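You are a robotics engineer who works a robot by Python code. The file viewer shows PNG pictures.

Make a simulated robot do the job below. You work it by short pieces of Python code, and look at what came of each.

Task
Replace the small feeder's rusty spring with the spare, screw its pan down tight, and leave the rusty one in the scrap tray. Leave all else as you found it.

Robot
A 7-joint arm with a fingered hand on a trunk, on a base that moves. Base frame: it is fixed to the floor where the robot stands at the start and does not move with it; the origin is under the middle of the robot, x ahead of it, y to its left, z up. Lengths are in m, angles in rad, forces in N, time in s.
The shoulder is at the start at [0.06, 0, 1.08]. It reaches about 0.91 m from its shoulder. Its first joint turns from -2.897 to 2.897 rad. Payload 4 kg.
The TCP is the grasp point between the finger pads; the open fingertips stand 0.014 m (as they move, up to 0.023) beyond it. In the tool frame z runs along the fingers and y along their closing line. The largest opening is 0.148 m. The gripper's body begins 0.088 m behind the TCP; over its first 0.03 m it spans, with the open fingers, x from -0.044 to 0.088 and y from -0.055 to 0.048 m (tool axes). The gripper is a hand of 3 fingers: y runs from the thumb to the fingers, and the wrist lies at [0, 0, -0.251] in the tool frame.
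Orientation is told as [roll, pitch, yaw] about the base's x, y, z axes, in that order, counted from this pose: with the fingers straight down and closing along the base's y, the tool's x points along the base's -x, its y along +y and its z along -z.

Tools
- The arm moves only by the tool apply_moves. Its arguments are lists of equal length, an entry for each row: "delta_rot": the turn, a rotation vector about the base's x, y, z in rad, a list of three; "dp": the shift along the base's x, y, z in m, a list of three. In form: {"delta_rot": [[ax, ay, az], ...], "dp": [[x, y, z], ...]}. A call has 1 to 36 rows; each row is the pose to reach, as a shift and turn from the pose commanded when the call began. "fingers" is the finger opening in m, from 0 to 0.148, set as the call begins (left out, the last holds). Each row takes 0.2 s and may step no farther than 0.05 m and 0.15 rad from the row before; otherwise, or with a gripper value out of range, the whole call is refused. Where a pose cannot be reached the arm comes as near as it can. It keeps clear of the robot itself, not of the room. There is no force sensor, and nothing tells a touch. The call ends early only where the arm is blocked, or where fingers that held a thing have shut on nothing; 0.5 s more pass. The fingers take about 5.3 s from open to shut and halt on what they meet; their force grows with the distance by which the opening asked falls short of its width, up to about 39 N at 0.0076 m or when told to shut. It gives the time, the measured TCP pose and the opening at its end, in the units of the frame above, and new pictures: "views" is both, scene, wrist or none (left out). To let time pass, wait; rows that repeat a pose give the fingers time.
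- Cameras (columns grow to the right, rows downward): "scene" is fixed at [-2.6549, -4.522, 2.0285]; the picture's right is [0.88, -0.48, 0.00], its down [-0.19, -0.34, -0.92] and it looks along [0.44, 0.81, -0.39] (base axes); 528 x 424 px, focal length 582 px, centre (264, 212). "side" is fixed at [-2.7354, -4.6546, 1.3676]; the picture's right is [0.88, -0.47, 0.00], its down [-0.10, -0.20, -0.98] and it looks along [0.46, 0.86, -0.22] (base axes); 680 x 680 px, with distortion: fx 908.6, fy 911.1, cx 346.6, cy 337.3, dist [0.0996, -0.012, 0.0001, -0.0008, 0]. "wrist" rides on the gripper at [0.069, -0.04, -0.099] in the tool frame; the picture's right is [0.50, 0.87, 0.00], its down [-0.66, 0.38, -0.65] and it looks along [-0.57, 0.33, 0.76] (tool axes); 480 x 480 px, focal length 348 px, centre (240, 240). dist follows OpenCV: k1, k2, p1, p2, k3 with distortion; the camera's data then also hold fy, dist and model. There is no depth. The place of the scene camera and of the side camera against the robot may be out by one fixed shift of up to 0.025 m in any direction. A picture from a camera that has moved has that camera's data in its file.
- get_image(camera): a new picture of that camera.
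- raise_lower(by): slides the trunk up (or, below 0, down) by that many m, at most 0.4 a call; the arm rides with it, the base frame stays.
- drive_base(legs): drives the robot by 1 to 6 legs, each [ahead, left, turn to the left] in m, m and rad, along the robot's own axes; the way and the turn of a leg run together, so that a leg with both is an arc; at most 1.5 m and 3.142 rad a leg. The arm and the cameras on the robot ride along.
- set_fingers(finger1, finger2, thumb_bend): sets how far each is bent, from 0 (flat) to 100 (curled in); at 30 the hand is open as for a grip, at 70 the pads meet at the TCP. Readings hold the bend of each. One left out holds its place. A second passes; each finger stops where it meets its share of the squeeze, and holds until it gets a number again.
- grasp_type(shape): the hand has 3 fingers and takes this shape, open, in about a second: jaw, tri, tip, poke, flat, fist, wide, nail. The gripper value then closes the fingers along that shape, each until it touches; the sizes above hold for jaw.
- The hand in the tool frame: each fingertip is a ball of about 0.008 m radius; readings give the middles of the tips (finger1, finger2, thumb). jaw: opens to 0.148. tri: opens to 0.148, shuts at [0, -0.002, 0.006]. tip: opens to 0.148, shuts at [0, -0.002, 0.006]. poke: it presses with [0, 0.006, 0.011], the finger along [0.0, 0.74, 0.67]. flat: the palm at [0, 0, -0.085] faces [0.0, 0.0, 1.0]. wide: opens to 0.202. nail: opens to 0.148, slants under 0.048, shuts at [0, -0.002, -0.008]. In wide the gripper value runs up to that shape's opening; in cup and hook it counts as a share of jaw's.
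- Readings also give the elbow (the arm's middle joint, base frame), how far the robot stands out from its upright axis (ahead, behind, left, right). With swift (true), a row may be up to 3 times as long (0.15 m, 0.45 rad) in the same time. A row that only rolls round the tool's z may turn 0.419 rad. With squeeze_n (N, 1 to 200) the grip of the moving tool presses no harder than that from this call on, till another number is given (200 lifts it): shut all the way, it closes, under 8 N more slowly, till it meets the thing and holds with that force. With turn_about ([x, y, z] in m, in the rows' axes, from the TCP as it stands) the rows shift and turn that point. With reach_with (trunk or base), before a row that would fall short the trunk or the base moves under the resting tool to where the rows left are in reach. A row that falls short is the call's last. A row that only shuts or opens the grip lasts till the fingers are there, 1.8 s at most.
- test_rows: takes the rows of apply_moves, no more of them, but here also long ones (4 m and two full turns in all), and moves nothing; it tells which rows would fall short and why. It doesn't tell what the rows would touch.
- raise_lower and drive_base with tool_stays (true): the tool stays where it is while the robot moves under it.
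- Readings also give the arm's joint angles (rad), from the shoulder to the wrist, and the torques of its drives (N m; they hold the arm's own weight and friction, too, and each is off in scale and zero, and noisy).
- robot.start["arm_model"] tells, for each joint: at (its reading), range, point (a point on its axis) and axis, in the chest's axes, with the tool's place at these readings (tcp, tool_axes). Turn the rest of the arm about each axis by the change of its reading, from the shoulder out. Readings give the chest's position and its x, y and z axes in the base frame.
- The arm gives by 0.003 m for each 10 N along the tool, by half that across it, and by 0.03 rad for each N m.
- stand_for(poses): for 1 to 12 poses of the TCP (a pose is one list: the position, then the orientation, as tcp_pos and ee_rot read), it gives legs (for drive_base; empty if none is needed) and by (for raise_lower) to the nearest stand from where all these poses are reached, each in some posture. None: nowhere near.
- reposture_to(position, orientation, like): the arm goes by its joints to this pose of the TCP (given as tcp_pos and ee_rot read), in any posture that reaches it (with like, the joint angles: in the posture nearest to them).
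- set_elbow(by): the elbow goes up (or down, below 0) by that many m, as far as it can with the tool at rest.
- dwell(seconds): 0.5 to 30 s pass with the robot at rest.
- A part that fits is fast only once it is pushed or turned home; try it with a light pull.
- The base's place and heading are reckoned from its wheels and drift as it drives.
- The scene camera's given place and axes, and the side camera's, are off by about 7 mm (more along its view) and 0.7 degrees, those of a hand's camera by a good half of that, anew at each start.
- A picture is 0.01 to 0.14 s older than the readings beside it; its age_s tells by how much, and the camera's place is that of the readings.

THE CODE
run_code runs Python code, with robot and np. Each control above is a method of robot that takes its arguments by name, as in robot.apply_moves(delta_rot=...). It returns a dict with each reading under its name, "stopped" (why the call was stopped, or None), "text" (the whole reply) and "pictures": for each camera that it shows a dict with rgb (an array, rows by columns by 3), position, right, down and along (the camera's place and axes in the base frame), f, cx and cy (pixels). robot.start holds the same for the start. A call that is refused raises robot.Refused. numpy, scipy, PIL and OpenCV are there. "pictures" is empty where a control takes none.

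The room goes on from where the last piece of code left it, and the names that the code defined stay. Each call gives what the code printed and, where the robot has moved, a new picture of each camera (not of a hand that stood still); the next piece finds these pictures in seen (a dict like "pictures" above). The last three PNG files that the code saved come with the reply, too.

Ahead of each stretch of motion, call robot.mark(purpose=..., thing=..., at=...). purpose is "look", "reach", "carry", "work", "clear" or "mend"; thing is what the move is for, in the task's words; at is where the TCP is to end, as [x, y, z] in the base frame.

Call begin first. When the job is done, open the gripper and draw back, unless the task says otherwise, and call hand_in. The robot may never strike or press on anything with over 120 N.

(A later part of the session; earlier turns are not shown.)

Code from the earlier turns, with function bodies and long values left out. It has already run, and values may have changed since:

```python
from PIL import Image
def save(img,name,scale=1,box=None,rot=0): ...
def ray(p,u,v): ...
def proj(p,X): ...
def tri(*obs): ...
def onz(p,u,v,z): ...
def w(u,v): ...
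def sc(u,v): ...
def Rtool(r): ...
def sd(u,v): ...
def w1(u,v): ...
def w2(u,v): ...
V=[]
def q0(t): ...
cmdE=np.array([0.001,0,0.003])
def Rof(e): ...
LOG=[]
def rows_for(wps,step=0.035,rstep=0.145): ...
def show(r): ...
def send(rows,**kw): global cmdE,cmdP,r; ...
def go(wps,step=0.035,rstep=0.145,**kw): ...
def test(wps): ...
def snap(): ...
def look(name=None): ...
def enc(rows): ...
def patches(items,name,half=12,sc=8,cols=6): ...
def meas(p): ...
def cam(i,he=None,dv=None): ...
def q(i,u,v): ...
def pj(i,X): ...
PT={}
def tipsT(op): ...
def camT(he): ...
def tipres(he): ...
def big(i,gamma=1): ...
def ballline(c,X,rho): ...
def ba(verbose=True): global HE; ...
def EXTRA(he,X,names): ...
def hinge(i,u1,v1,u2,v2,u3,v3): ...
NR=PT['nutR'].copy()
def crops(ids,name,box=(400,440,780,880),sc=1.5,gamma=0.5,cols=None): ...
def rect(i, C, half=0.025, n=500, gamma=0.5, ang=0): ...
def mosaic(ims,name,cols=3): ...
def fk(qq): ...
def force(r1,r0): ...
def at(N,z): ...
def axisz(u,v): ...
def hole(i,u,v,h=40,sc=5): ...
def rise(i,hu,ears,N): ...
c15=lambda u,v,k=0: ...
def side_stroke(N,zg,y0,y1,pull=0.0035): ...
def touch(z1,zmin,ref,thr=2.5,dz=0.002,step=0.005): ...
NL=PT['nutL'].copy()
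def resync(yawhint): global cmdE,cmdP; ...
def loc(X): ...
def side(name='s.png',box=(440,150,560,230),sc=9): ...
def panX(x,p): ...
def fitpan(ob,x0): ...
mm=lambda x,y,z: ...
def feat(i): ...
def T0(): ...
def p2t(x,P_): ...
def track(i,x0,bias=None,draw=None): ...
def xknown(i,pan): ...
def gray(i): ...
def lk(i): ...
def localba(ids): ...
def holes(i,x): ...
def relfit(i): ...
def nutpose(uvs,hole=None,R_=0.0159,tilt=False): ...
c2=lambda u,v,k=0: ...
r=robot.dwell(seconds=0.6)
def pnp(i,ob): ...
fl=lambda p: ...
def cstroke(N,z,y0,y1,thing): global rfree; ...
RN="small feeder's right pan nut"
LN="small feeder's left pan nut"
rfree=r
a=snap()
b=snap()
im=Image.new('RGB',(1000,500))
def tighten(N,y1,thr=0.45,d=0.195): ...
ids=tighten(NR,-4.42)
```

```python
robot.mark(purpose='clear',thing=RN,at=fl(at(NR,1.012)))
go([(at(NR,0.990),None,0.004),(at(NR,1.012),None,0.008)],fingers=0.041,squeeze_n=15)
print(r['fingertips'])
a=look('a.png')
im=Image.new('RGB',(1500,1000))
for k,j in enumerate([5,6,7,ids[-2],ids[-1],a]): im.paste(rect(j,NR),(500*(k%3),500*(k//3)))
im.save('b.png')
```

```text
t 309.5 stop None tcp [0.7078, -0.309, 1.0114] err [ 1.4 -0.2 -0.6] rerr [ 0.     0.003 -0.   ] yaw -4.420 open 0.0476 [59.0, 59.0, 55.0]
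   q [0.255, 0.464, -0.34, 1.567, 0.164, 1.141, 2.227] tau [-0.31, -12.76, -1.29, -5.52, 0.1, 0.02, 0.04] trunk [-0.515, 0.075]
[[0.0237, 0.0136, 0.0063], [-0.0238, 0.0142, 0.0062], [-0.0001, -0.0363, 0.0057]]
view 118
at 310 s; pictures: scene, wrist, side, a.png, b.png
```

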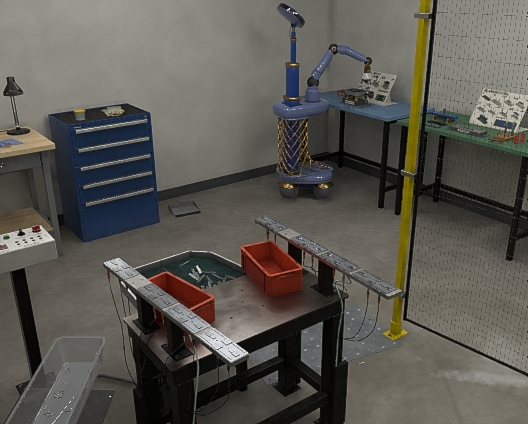

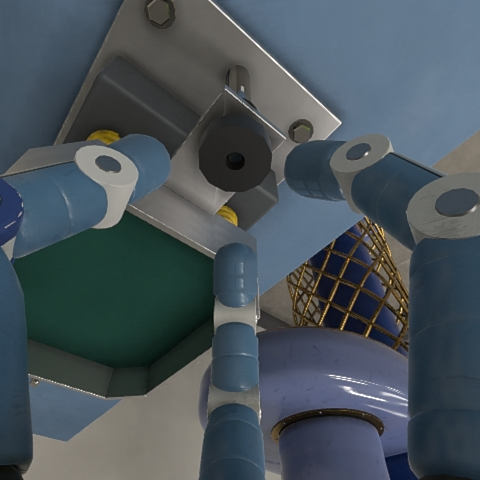

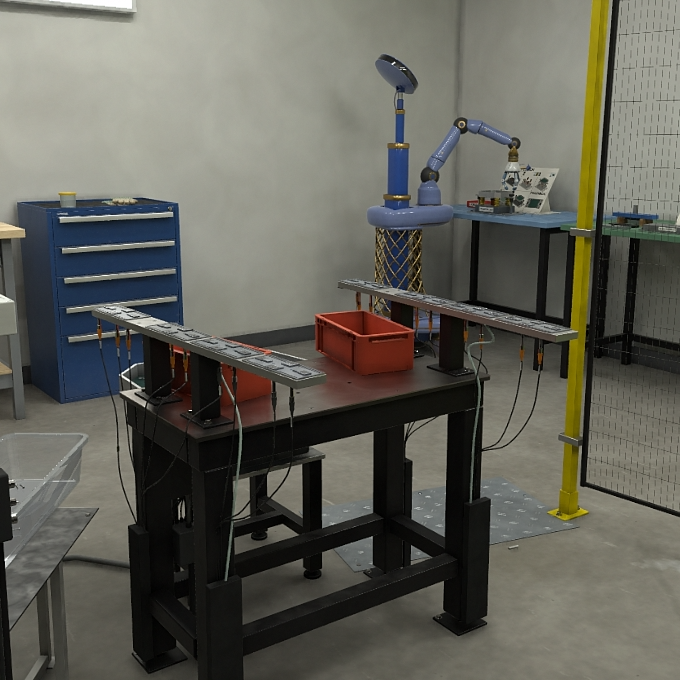

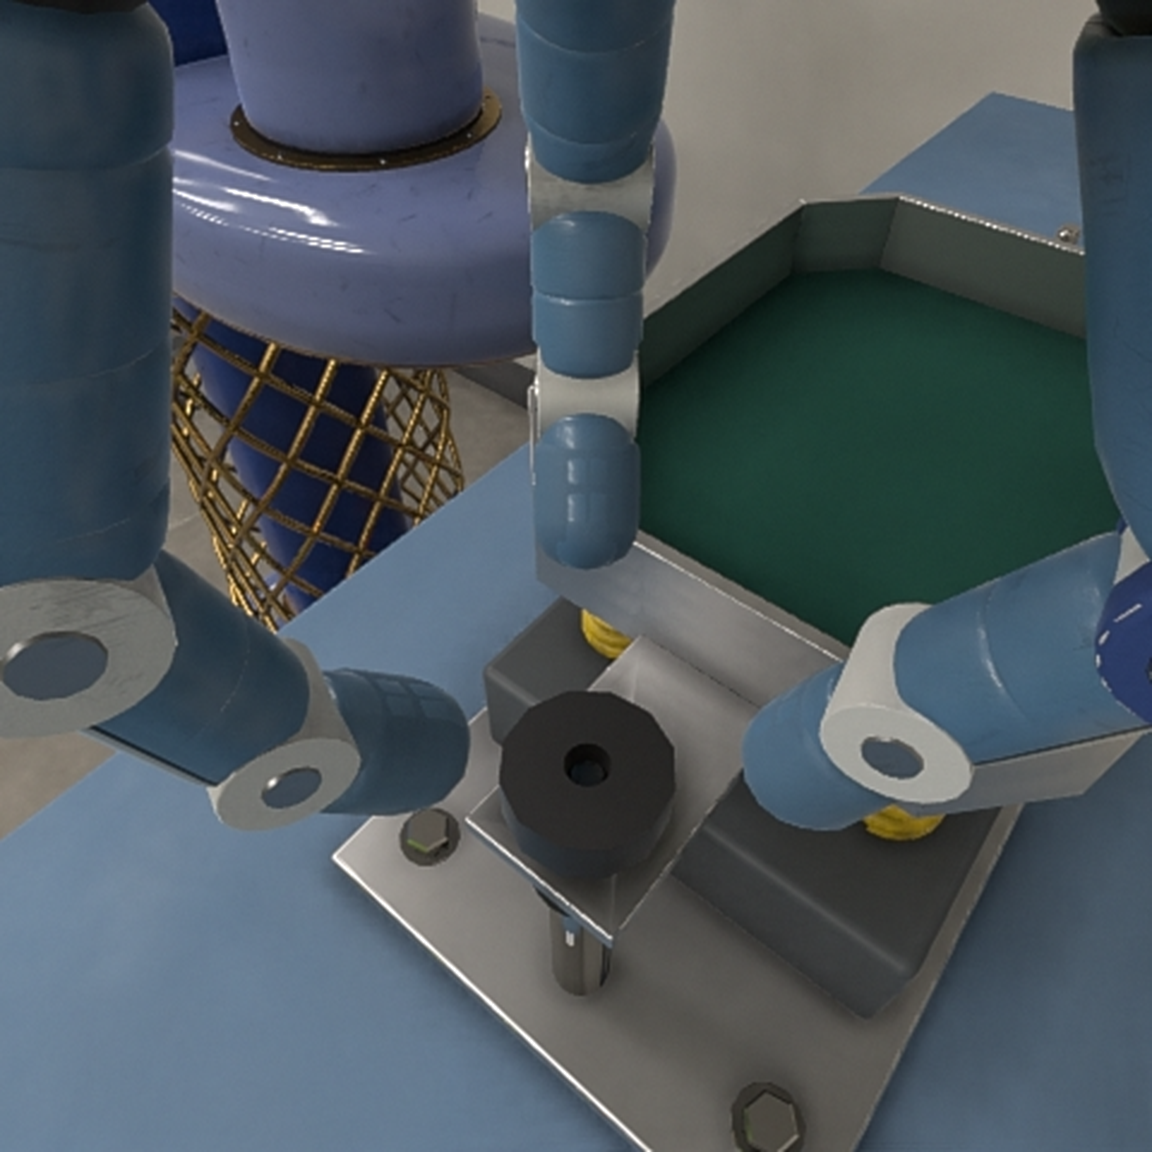

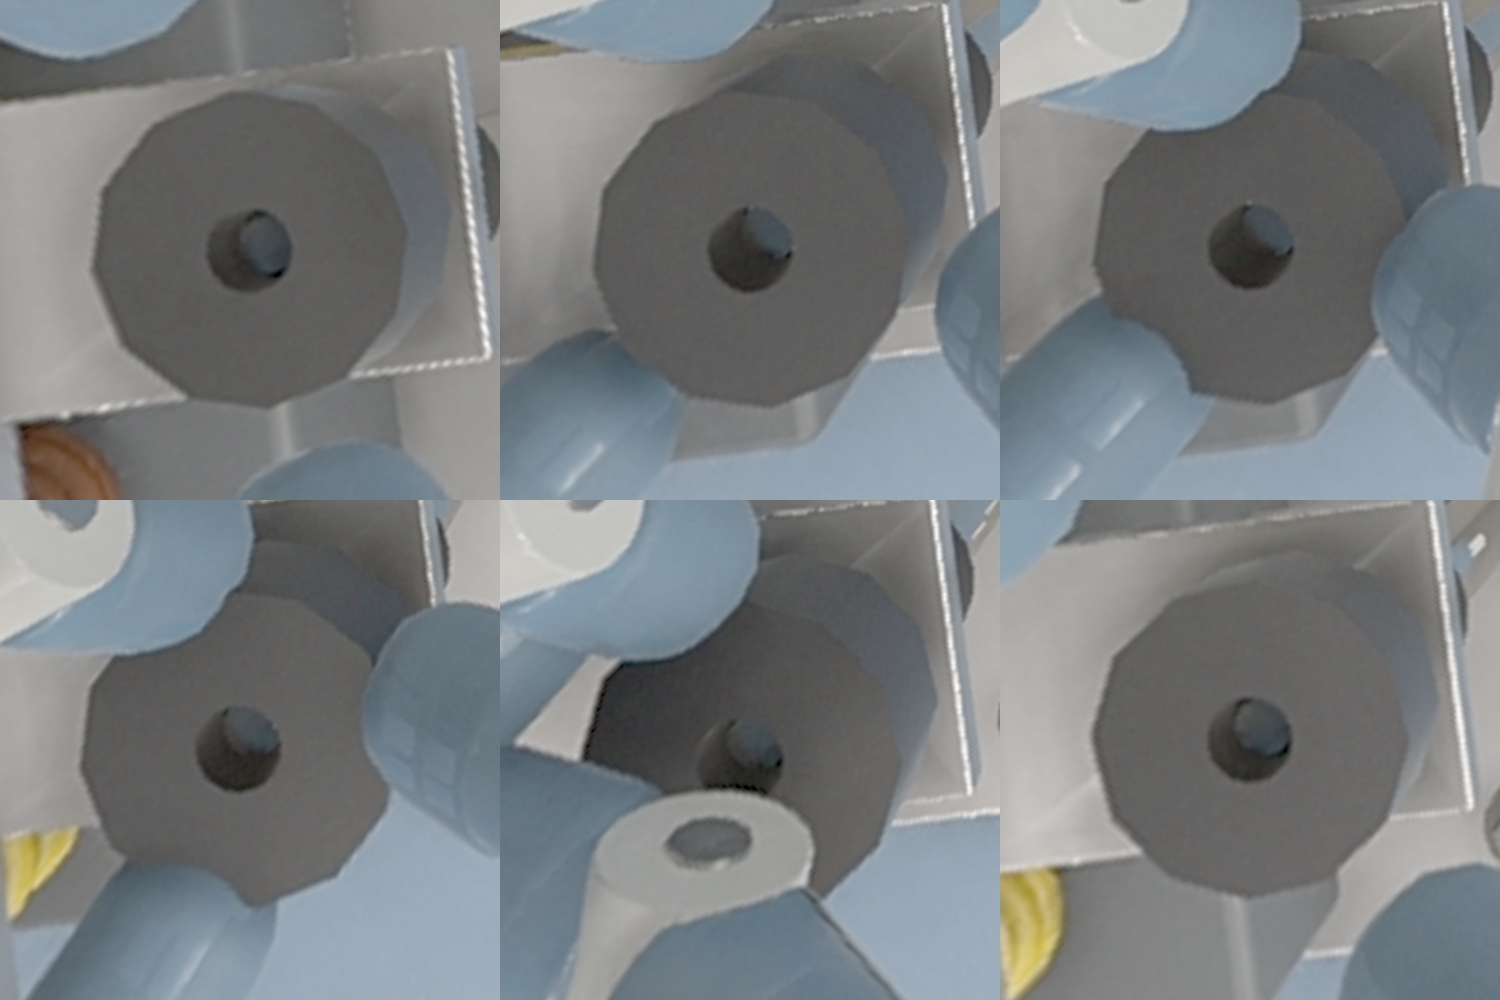

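```python
for k,v in PT.items(): print(k,np.round(v,4))
for n,L in enumerate(LOG[56:66]): print(n+56,np.round(L[0],4),np.round(L[1][2],3),L[2]['t'],L[2]['tcp_pos'],L[2]['opening'],L[2]['joint angles'])
NT=np.array(PT['nutLT'])
wps=[([0.703,-0.27,1.035],-3.85),([0.70,-0.02,1.04],-1.4),([0.738,0.068,1.0],-0.6),(at(NT,0.893),-0.6,0.03)]
print(len(rows_for(wps)))
test(wps)
```

```text
bBR [ 0.7662 -0.3015  0.8648]
bFR [ 0.6468 -0.3164  0.8644]
card [ 0.8655 -0.3718  0.8559]
eBR [ 0.726  -0.322   0.9555]
eFR [ 0.6909 -0.3266  0.9555]
nutL [ 0.672  -0.0387  0.9741]
nutR [ 0.7064 -0.3089  0.9739]
p1 [ 0.6281 -0.0873  0.9827]
p2 [ 0.6077 -0.1165  0.9828]
p3 [ 0.6247 -0.2502  0.9829]
p4 [ 0.6517 -0.2732  0.9827]
p5 [ 0.7504 -0.2602  0.9827]
p6 [ 0.7704 -0.2315  0.9829]
plBR [ 0.7882 -0.3215  0.8577]
plFL [ 0.5904 -0.0258  0.8574]
plFR [ 0.631  -0.3419  0.8575]
p7 [ 0.753  -0.0984  0.9833]
p8 [ 0.7266 -0.0746  0.9825]
eBL [ 0.6873 -0.0209  0.9552]
studR [ 0.7066 -0.3085  0.9696]
eFL [ 0.6525 -0.0253  0.9548]
nutRT [ 0.6526 -0.4389  0.8704]
bBL [ 0.7319 -0.0306  0.8632]
bFL [ 0.6127 -0.0456  0.8649]
nutLT [0.7445 0.0739 0.8676]
plBL [ 0.7478 -0.0045  0.8565]
rust [ 0.6524 -0.2387  0.948 ]
sBR [ 0.7383 -0.2272  0.9492]
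studL [ 0.6729 -0.0383  0.967 ]
sbR [ 0.7064 -0.3088  0.9554]
56 [ 0.6722 -0.0387  1.025 ] -0.2 126.5 [0.6727, -0.04, 1.0257] 0.0282 [0.777, 0.295, 1.011, 1.913, -0.283, 1.082, -1.016]
57 [0.745 0.075 0.888] -0.6 128.6 [0.7452, 0.0741, 0.8883] 0.0282 [0.18, 0.74, 0.693, 1.688, -0.574, 0.925, -0.223]
58 [0.745  0.075  0.8725] -0.6 129.9 [0.7455, 0.0742, 0.873] 0.028 [0.169, 0.764, 0.672, 1.698, -0.593, 0.89, -0.211]
59 [0.745  0.075  0.8705] -0.6 130.3 [0.7446, 0.0756, 0.8701] 0.028 [0.168, 0.766, 0.67, 1.702, -0.595, 0.885, -0.209]
60 [0.745  0.075  0.8685] -0.6 131.0 [0.7443, 0.0751, 0.8697] 0.028 [0.168, 0.766, 0.67, 1.703, -0.597, 0.883, -0.209]
61 [0.745 0.075 0.9  ] -0.6 132.4 [0.7442, 0.0749, 0.9008] 0.0428 [0.188, 0.714, 0.7, 1.688, -0.553, 0.944, -0.239]
62 [ 0.7066 -0.1716  1.03  ] -1.444 135.1 [0.7064, -0.1734, 1.0299] 0.1247 [0.688, 0.333, 0.567, 1.737, -0.195, 1.131, -0.182]
63 [ 0.7066 -0.1716  0.979 ] -1.444 136.3 [0.7081, -0.1727, 0.9786] 0.1247 [0.684, 0.408, 0.574, 1.817, -0.262, 0.997, -0.126]
64 [ 0.7066 -0.1716  0.979 ] -1.444 137.4 [0.7063, -0.1719, 0.9792] 0.147 [0.684, 0.408, 0.574, 1.815, -0.262, 0.998, -0.126]
65 [ 0.7066 -0.1716  0.987 ] -1.444 138.5 [0.7057, -0.1717, 0.9851] 0.1451 [0.689, 0.394, 0.578, 1.812, -0.251, 1.012, -0.134]
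31
every row is in reach
fingertips at the last pose, as now bent (base frame): [[0.733, 0.099, 0.886], [0.773, 0.072, 0.887], [0.727, 0.047, 0.886]]
at 310 s; pictures: scene, wrist, side
```

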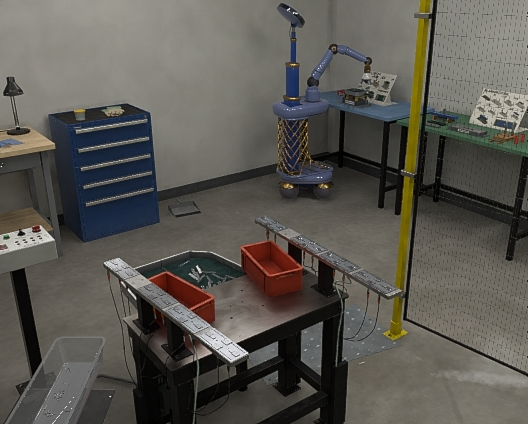

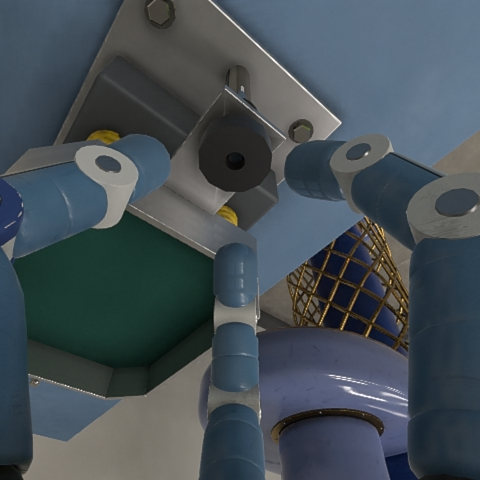

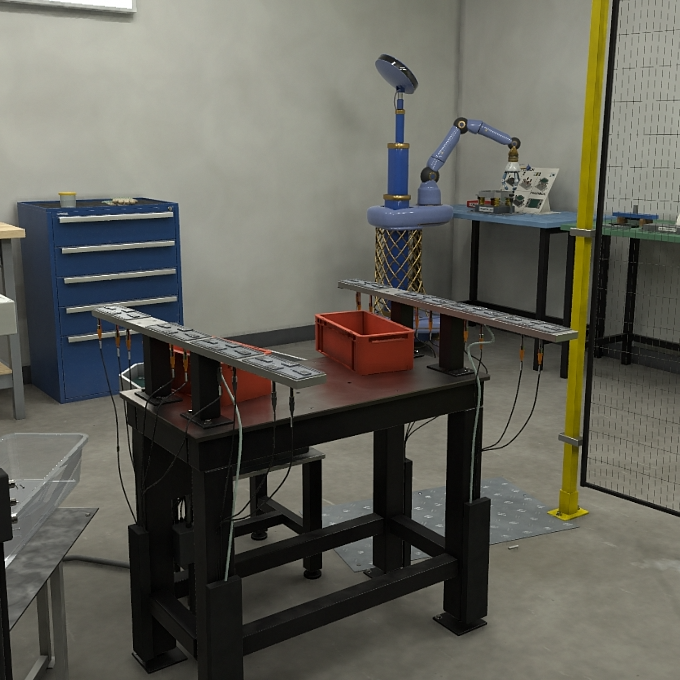

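```python
robot.mark(purpose='reach',thing=LN,at=fl(at(NT,0.8705)))
wps=[([0.703,-0.275,1.032],-3.85),([0.70,-0.03,1.04],-1.4),([0.728,0.04,1.025],-0.85),([0.743,0.072,0.985],-0.6),(at(NT,0.889),-0.6,0.025)]
go(wps,fingers=0.041)
print([np.round(np.hypot(*f[:2]),4) for f in r['fingertips']])
a=look('a.png')
rect(a,NT).save('b.png')
```

```text
t 316.3 stop None tcp [0.7452, 0.0751, 0.8875] err [ 0.7  1.2 -1.5] rerr [0.003 0.002 0.003] yaw -0.600 open 0.0422 [59.0, 59.0, 58.0]
   q [-0.01, 0.661, 0.408, 1.691, -0.325, 0.859, -0.41] tau [0.35, -14.62, 1.67, -4.2, 0.03, -0.06, 0.07] trunk [-0.515, 0.075]
[np.float64(0.0273), np.float64(0.0288), np.float64(0.0289)]
view 119
at 316 s; pictures: scene, wrist, side, a.png, b.png
```

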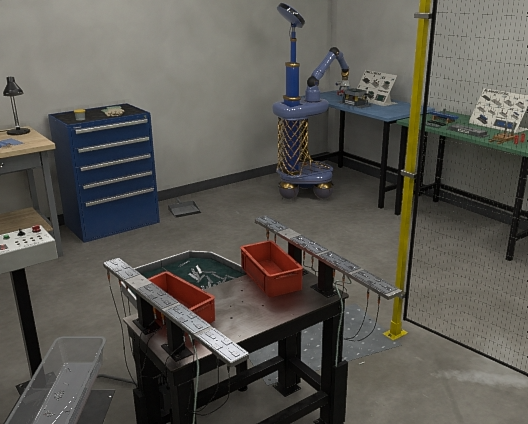

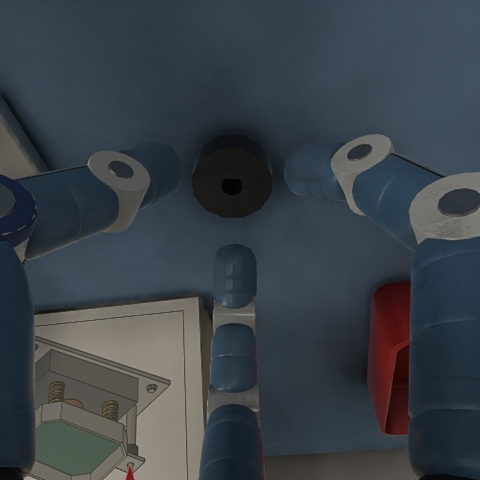

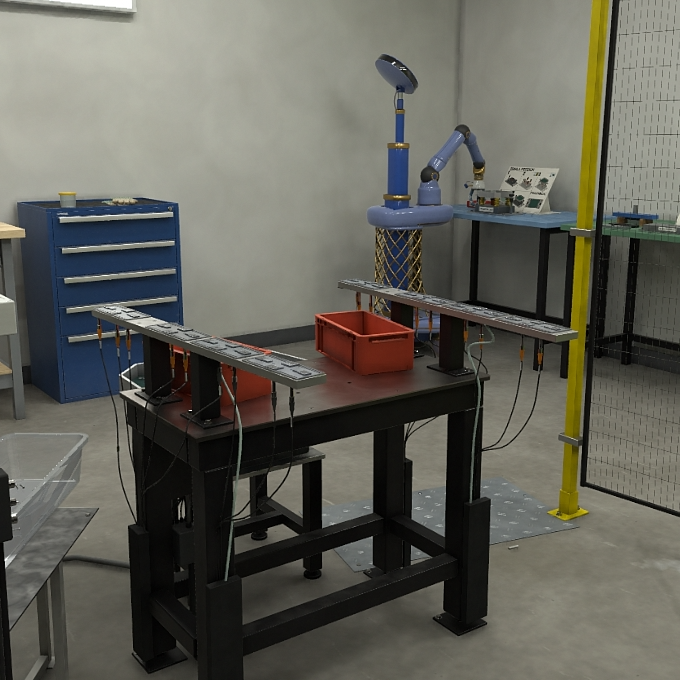

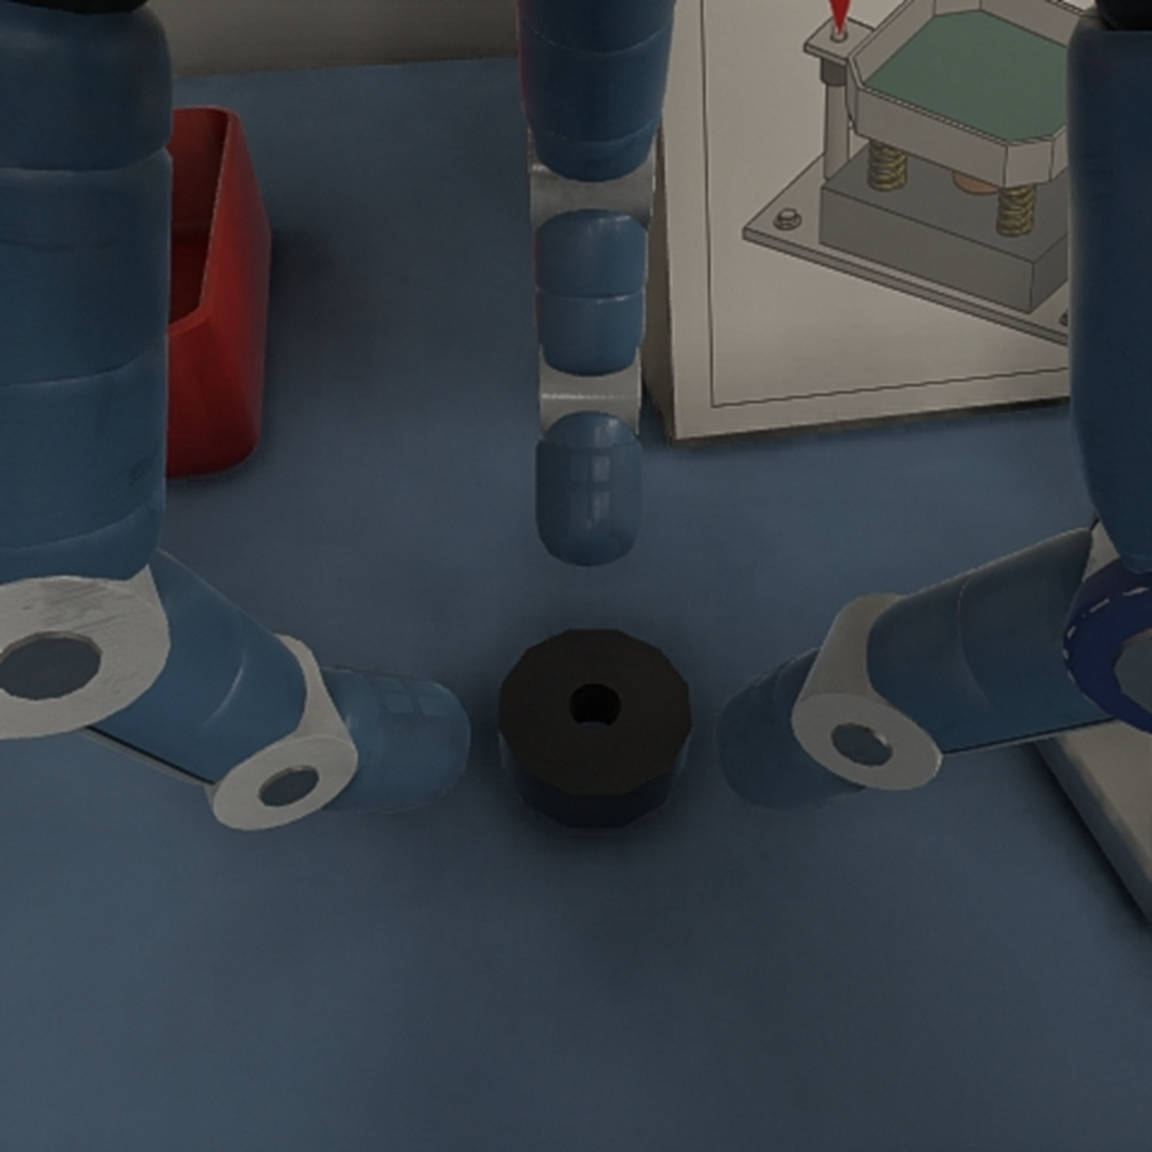

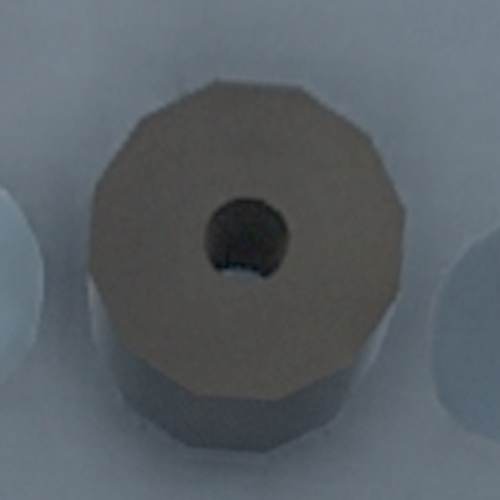

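```python
rfree=r
go([([0.745,0.0742,0.8708],None,0.005)])
print(force(r,rfree),r['fingertips'])
b=snap(); crops([a,b],'a.png',box=(400,500,780,940),sc=2)
```

```text
t 317.4 stop None tcp [0.7441, 0.0747, 0.8696] err [-0.9  0.5 -1.2] rerr [0.003 0.002 0.003] yaw -0.600 open 0.0422 [59.0, 59.0, 58.0]
   q [-0.019, 0.693, 0.393, 1.7, -0.34, 0.817, -0.401] tau [-0.2, -15.19, 1.63, -3.93, 0.03, -0.07, 0.05] trunk [-0.515, 0.075]
[ 0.2  -0.17 -0.64 -0.02] [[0.0237, 0.0136, 0.0063], [-0.0253, 0.0137, 0.0067], [0.0003, -0.0289, 0.0057]]
at 317 s; pictures: scene, wrist, side, a.png
```

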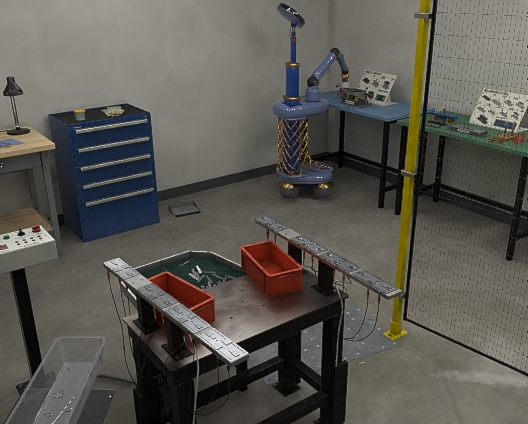

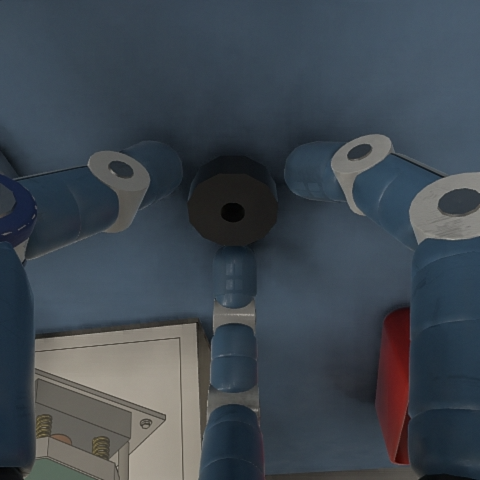

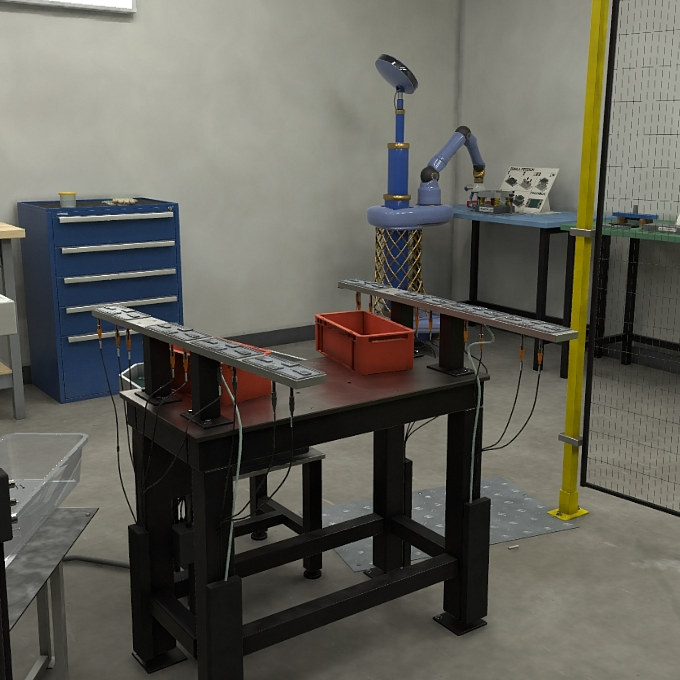

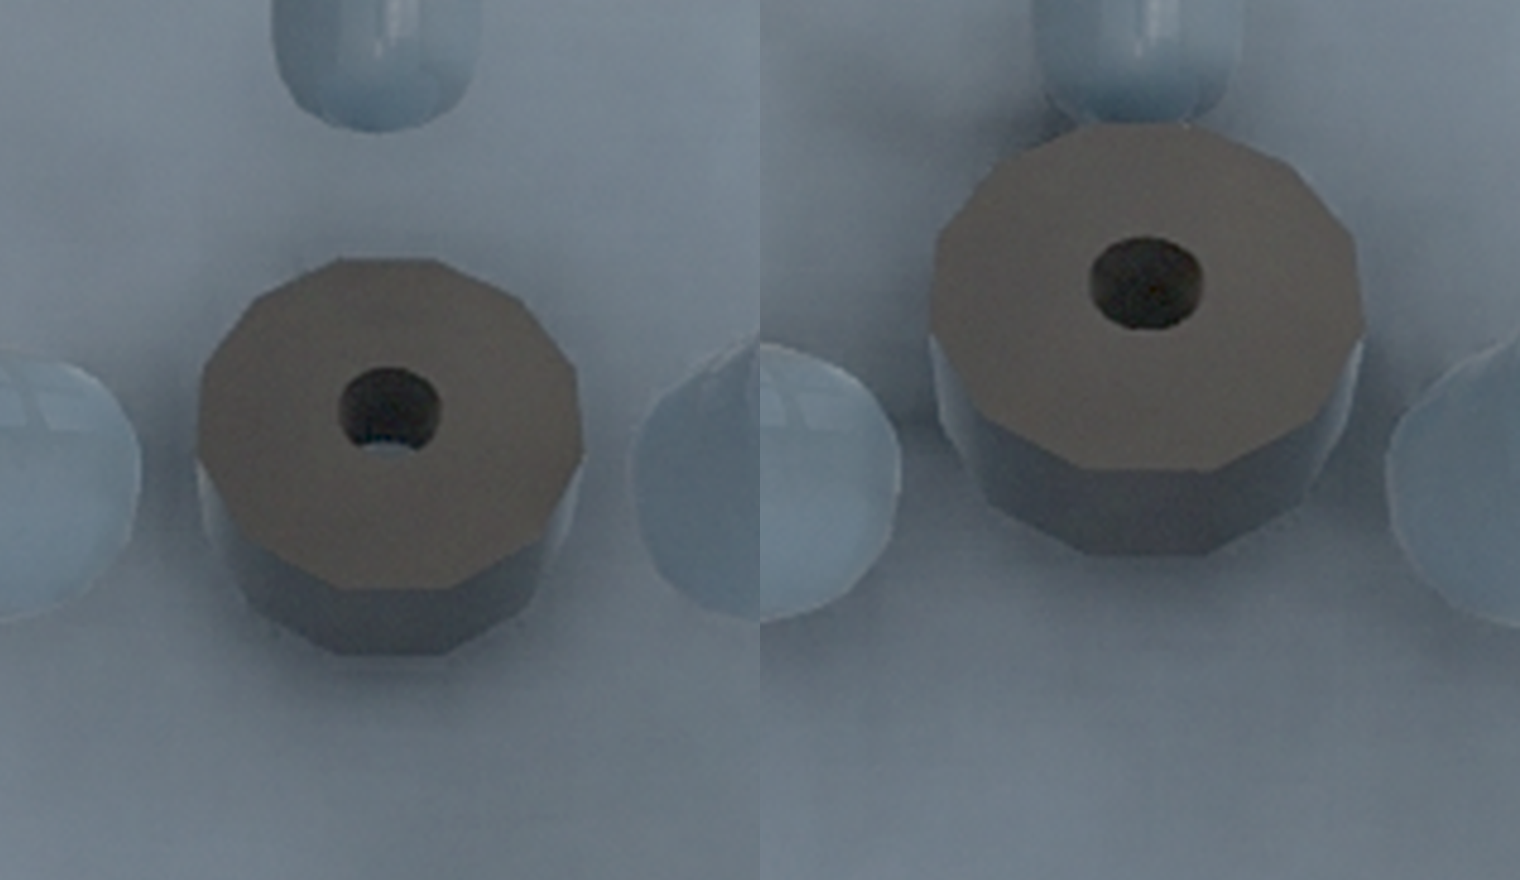

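```python
go([(None,None)],fingers=0,squeeze_n=15)
print(force(r,rfree),r['fingertips'])
c=snap(); crops([b,c],'a.png',box=(400,500,780,940),sc=2)
```

```text
t 318.9 stop None tcp [0.7439, 0.0749, 0.8699] err [-1.1  0.7 -0.9] rerr [0.003 0.002 0.003] yaw -0.600 open 0.0278 [63.0, 63.0, 62.0]
   q [-0.021, 0.693, 0.393, 1.7, -0.34, 0.817, -0.4] tau [0.03, -14.76, 1.73, -4.26, 0.07, 0.01, 0.02] trunk [-0.515, 0.075]
[ 0.39 -0.15 -0.54 -0.05] [[0.018, 0.0101, 0.0054], [-0.0184, 0.0111, 0.006], [0.0001, -0.0202, 0.0052]]
at 319 s; pictures: scene, wrist, side, a.png
```

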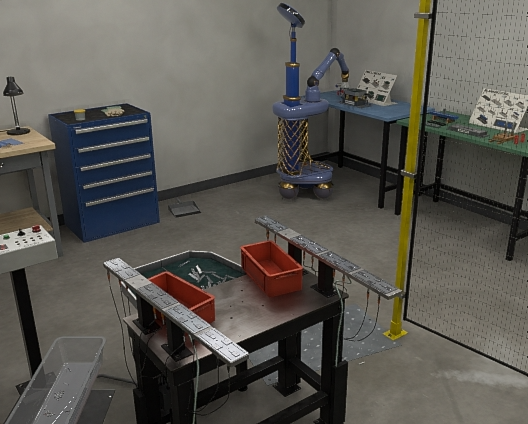

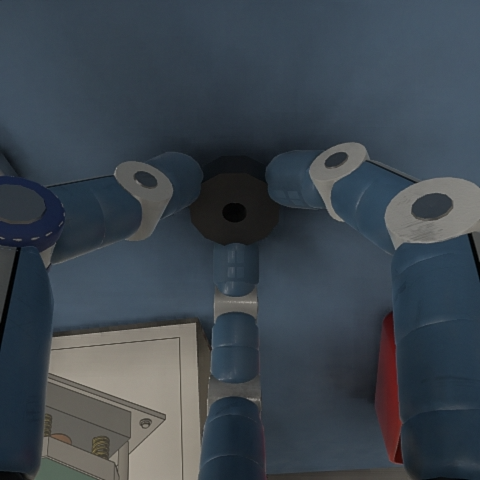

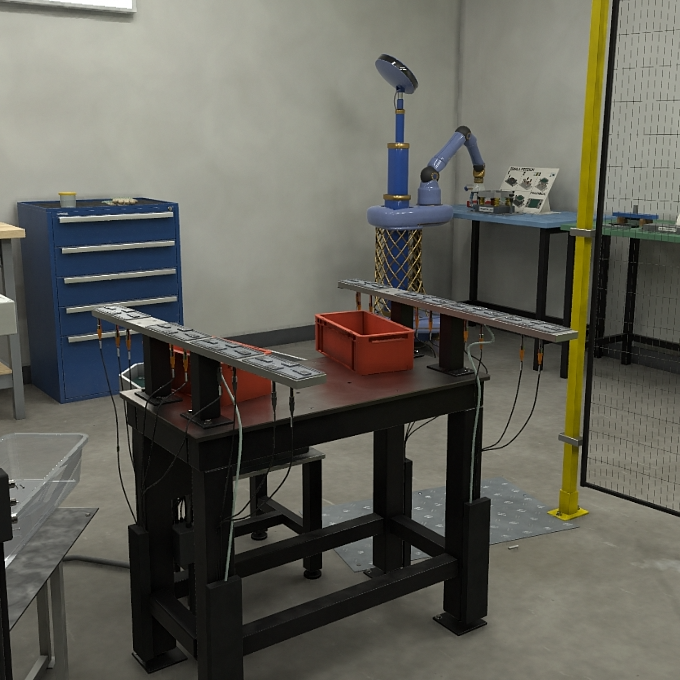

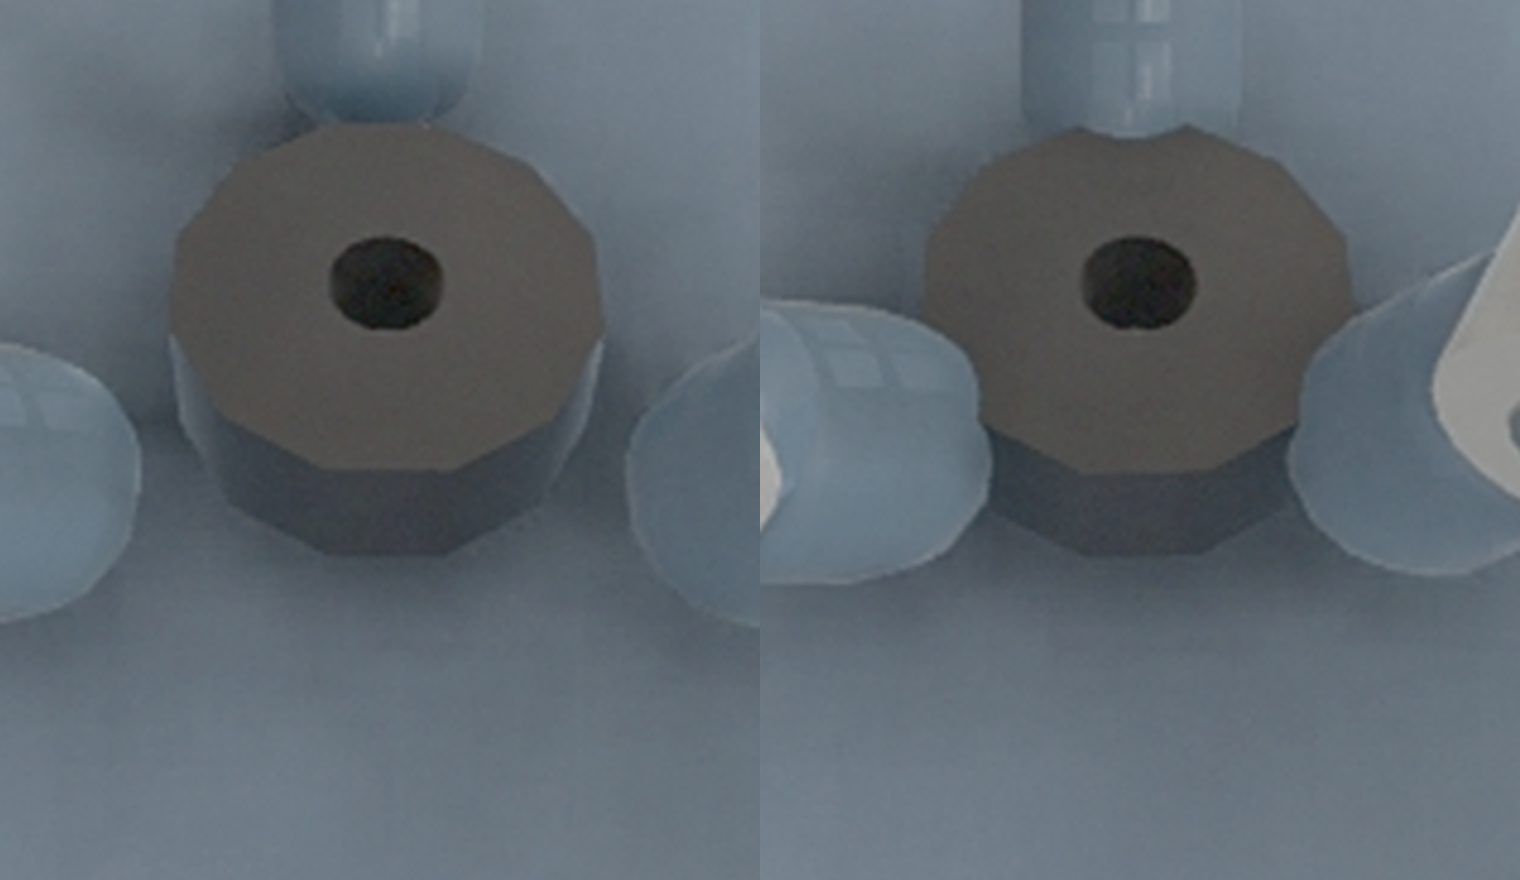

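```python
robot.mark(purpose='carry',thing=LN,at=fl(at(NL,0.980)))
wps=[([0.745,0.0742,0.887],None,0.008),([0.738,0.064,0.975],0.1),([0.715,0.028,1.017],0.8),([0.678,-0.03,1.019],1.55),(at(NL,1.002),1.85)]
test(wps)
go(wps)
print(r['fingertips'])
r0=r
a=look('b.png'); crops([c,a],'a.png',box=(400,500,780,940),sc=2)
```

```text
every row is in reach
fingertips at the last pose, as now bent (base frame): [[0.668, -0.059, 0.996], [0.657, -0.025, 0.996], [0.693, -0.033, 0.996]]
t 323.8 stop None tcp [0.6721, -0.04, 1.003] err [-0.1 -1.3  1. ] rerr [ 0.     0.    -0.002] yaw 1.850 open 0.0285 [63.0, 63.0, 62.0]
   q [0.881, 0.426, 1.187, 1.951, -0.45, 1.066, -2.911] tau [0.12, -7.96, 2.73, -4.85, 0.1, 0.04, 0.06] trunk [-0.515, 0.075]
[[0.0175, 0.0111, 0.0056], [-0.0182, 0.0104, 0.0051], [0.0001, -0.0202, 0.0052]]
view 122
at 324 s; pictures: scene, wrist, side, b.png, a.png
```

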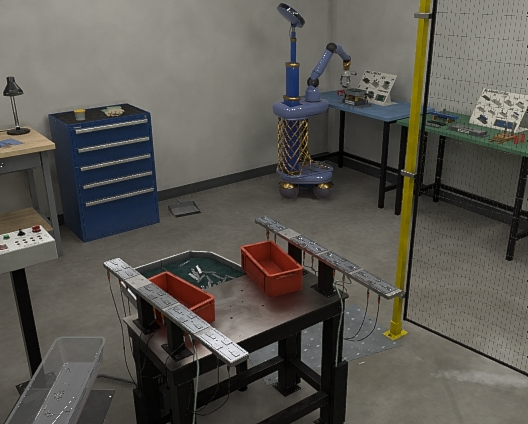

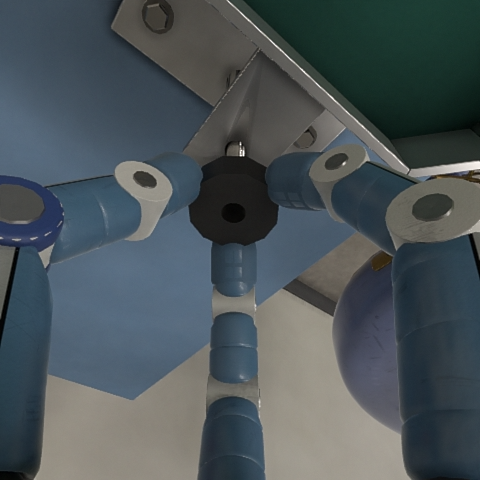

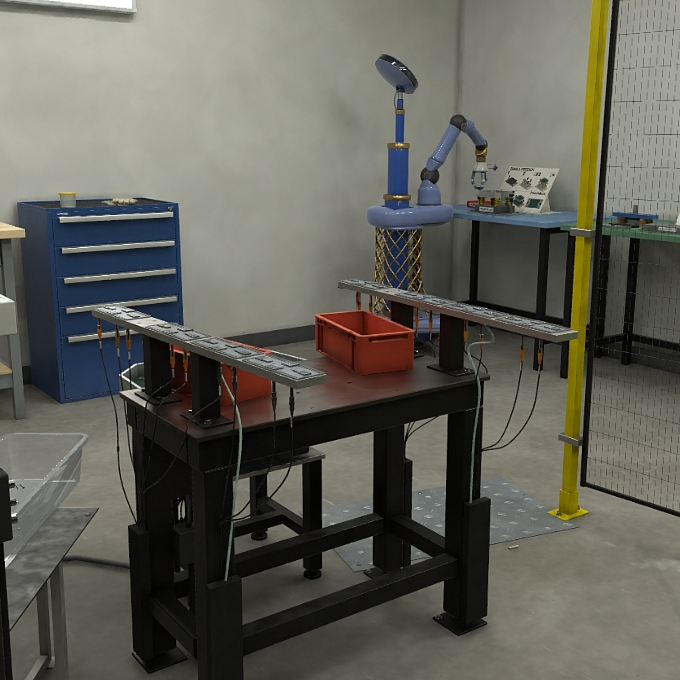

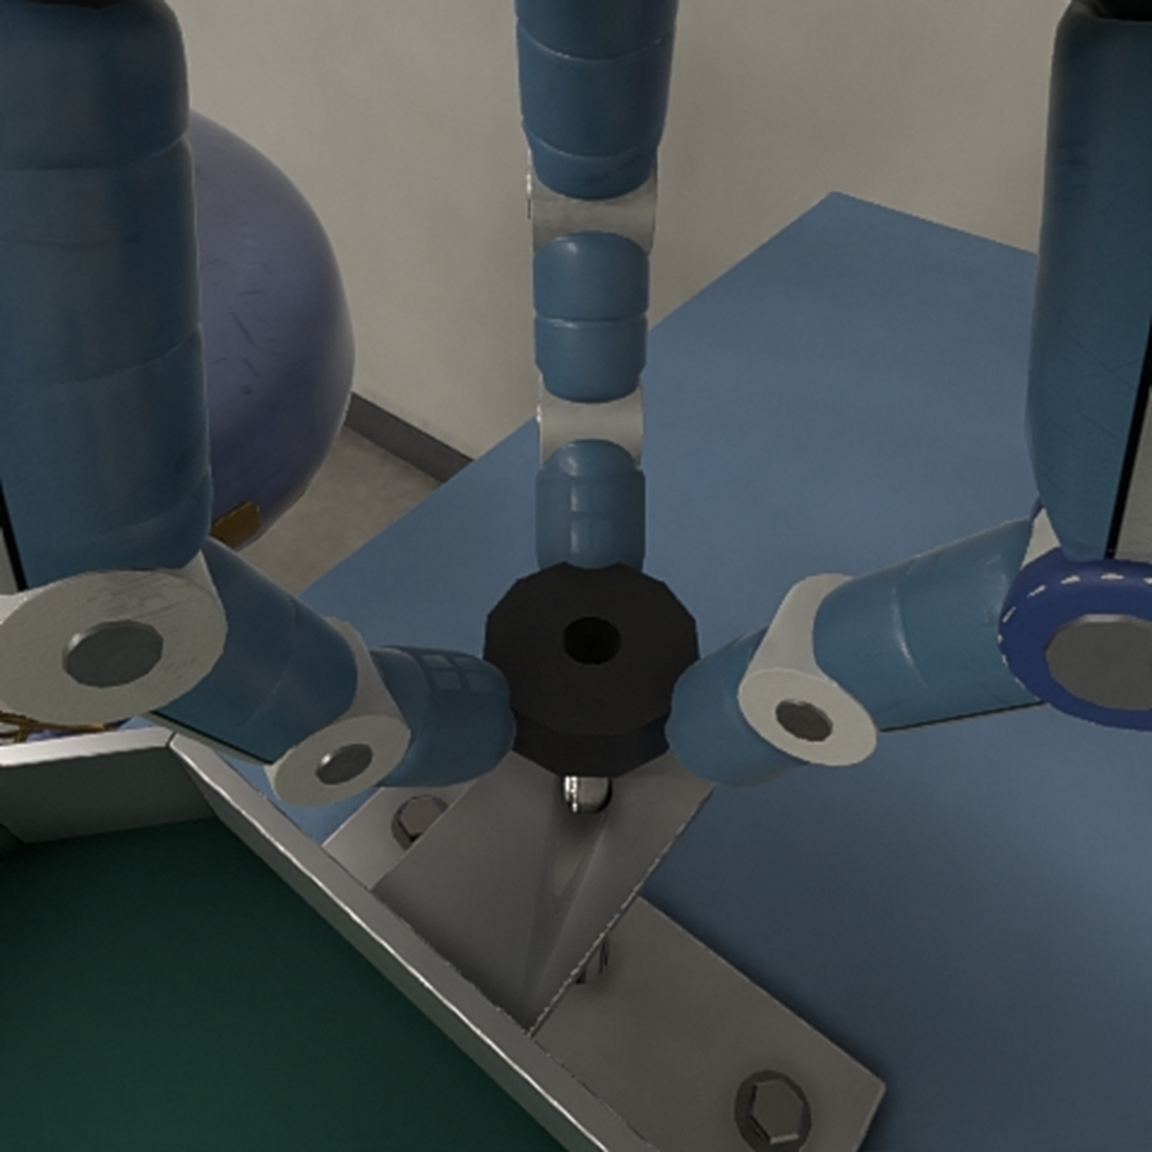

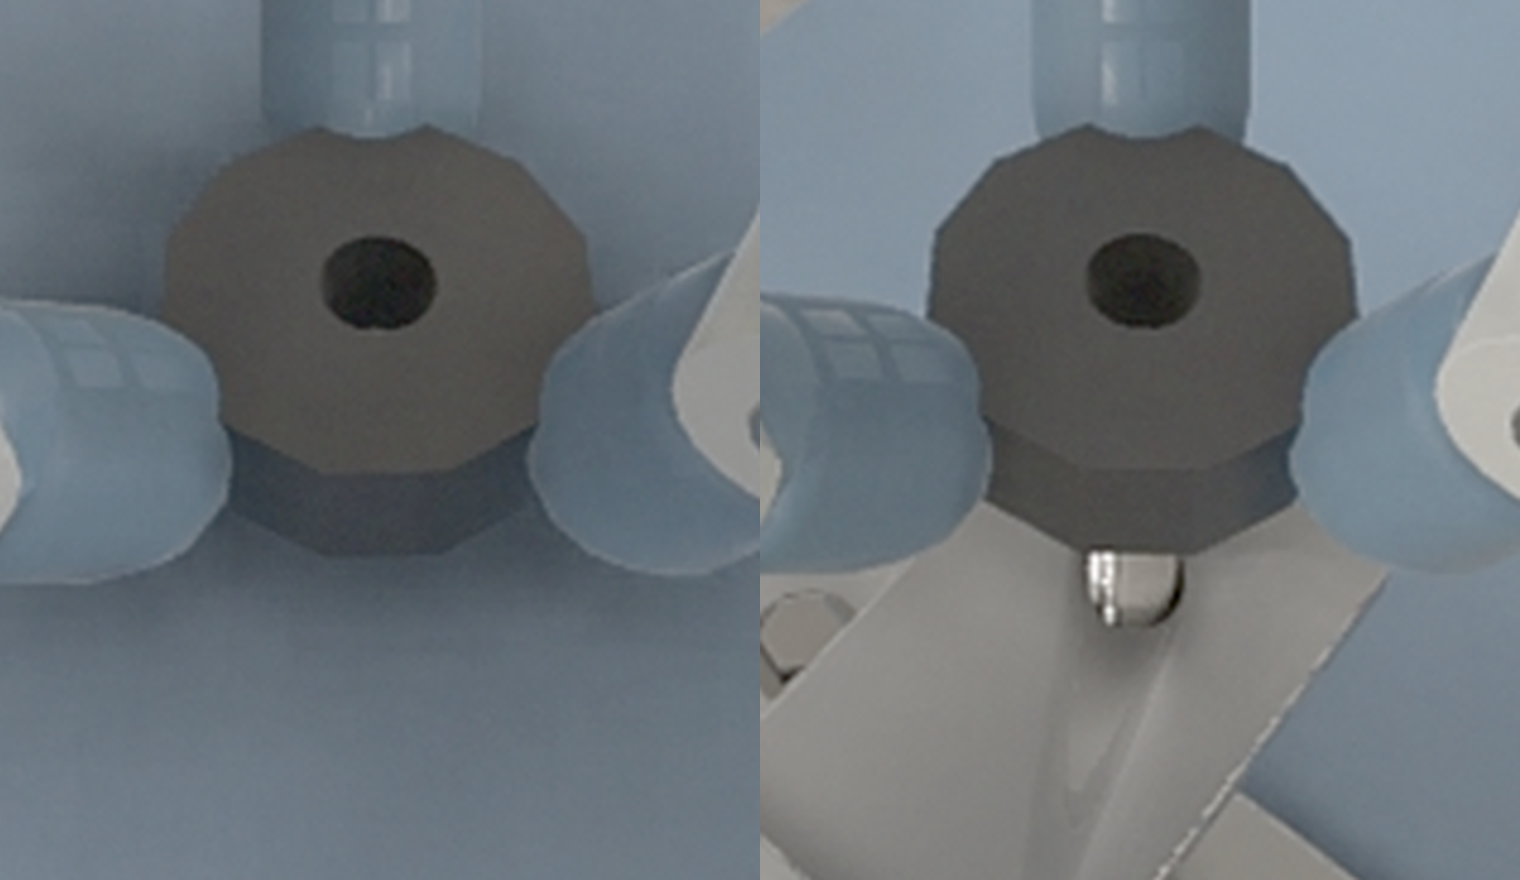

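```python
sb=onz(*q(a,*c2(1132,590,1)),0.9553)
zt=axisz(*c2(1143,280,1));print(zt)
nt=onz(*q(a,*c2(1143,280,1)),cam(a)['tp'][2]-zt[2]/1e3)
print(sb,nt,cam(a)['tp'],np.round((sb-nt)*1e3,1),np.round((sb-NL)*1e3,1))
rect(a,[NL[0],NL[1],0.9553],half=0.0125).save('a.png')
```

```text
[-0.1 -0.3  1.6]
[ 0.67287276 -0.04005368  0.9553    ] [ 0.67175224 -0.03900885  1.00125697] [ 0.67152    -0.03924073  1.00285697] [  1.1  -1.  -46. ] [  0.7  -1.4 -18.7]
at 324 s; pictures: a.png
```

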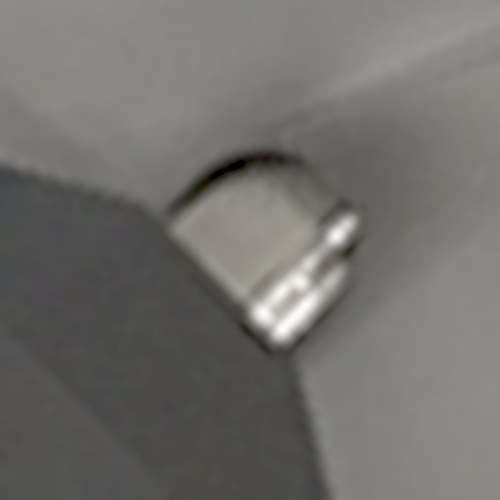

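```python
NL2=np.array([0.6725,-0.0391,0.974])
go([(at(NL2,0.9862),None,0.004)]);F=force(r,r0);print(F)
b=snap()
if F[2]<4:
    print(touch(0.981,0.977,r0,thr=3.0))
c=snap(); crops([b,c],'a.png',box=(400,500,780,940),sc=2)
im=Image.new('RGB',(1200,400))
for k,j in enumerate([97,b,c]): im.paste(hole(j,589,644),(400*k,0))
im.save('b.png')
```

```text
t 325.1 stop None tcp [0.6721, -0.0384, 0.9866] err [-0.4  0.7  0.4] rerr [ 0.002  0.003 -0.002] yaw 1.850 open 0.0285 [63.0, 63.0, 62.0]
   q [0.888, 0.492, 1.215, 1.974, -0.531, 1.051, -2.843] tau [0.86, -8.51, 2.95, -4.73, -0.18, -0.13, -0.02] trunk [-0.515, 0.075]
[-0.97  0.59 -0.04 -0.08]
t 326.0 stop None tcp [0.6717, -0.0386, 0.9811] err [-0.8  0.5  0.1] rerr [ 0.003  0.002 -0.004] yaw 1.850 open 0.0287 [63.0, 63.0, 62.0]
   q [0.878, 0.499, 1.204, 1.983, -0.541, 1.037, -2.833] tau [-0.04, -8.73, 2.78, -4.49, -0.33, -0.21, 0.06] trunk [-0.515, 0.075]
F [-1.51  0.68  0.82 -0.02]
t 326.7 stop None tcp [0.6713, -0.0379, 0.9795] err [-1.2  1.2  0.5] rerr [ 0.003  0.002 -0.002] yaw 1.850 open 0.0289 [63.0, 63.0, 62.0]
   q [0.873, 0.503, 1.201, 1.984, -0.545, 1.033, -2.829] tau [0.68, -8.21, 2.56, -4.82, -0.44, -0.4, 0.01] trunk [-0.515, 0.075]
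F [-2.52  0.86  1.94 -0.06]
t 327.2 stop None tcp [0.6722, -0.0388, 0.9789] err [-0.3  0.3  1.9] rerr [ 0.003  0.002 -0.002] yaw 1.850 open 0.0288 [64.0, 64.0, 62.0]
   q [0.871, 0.504, 1.197, 1.984, -0.548, 1.031, -2.827] tau [0.05, -6.88, 1.77, -3.99, -0.57, -0.71, 0.06] trunk [-0.515, 0.075]
F [-3.91  0.52  7.67 -0.02]
True
at 327 s; pictures: scene, wrist, side, a.png, b.png
```

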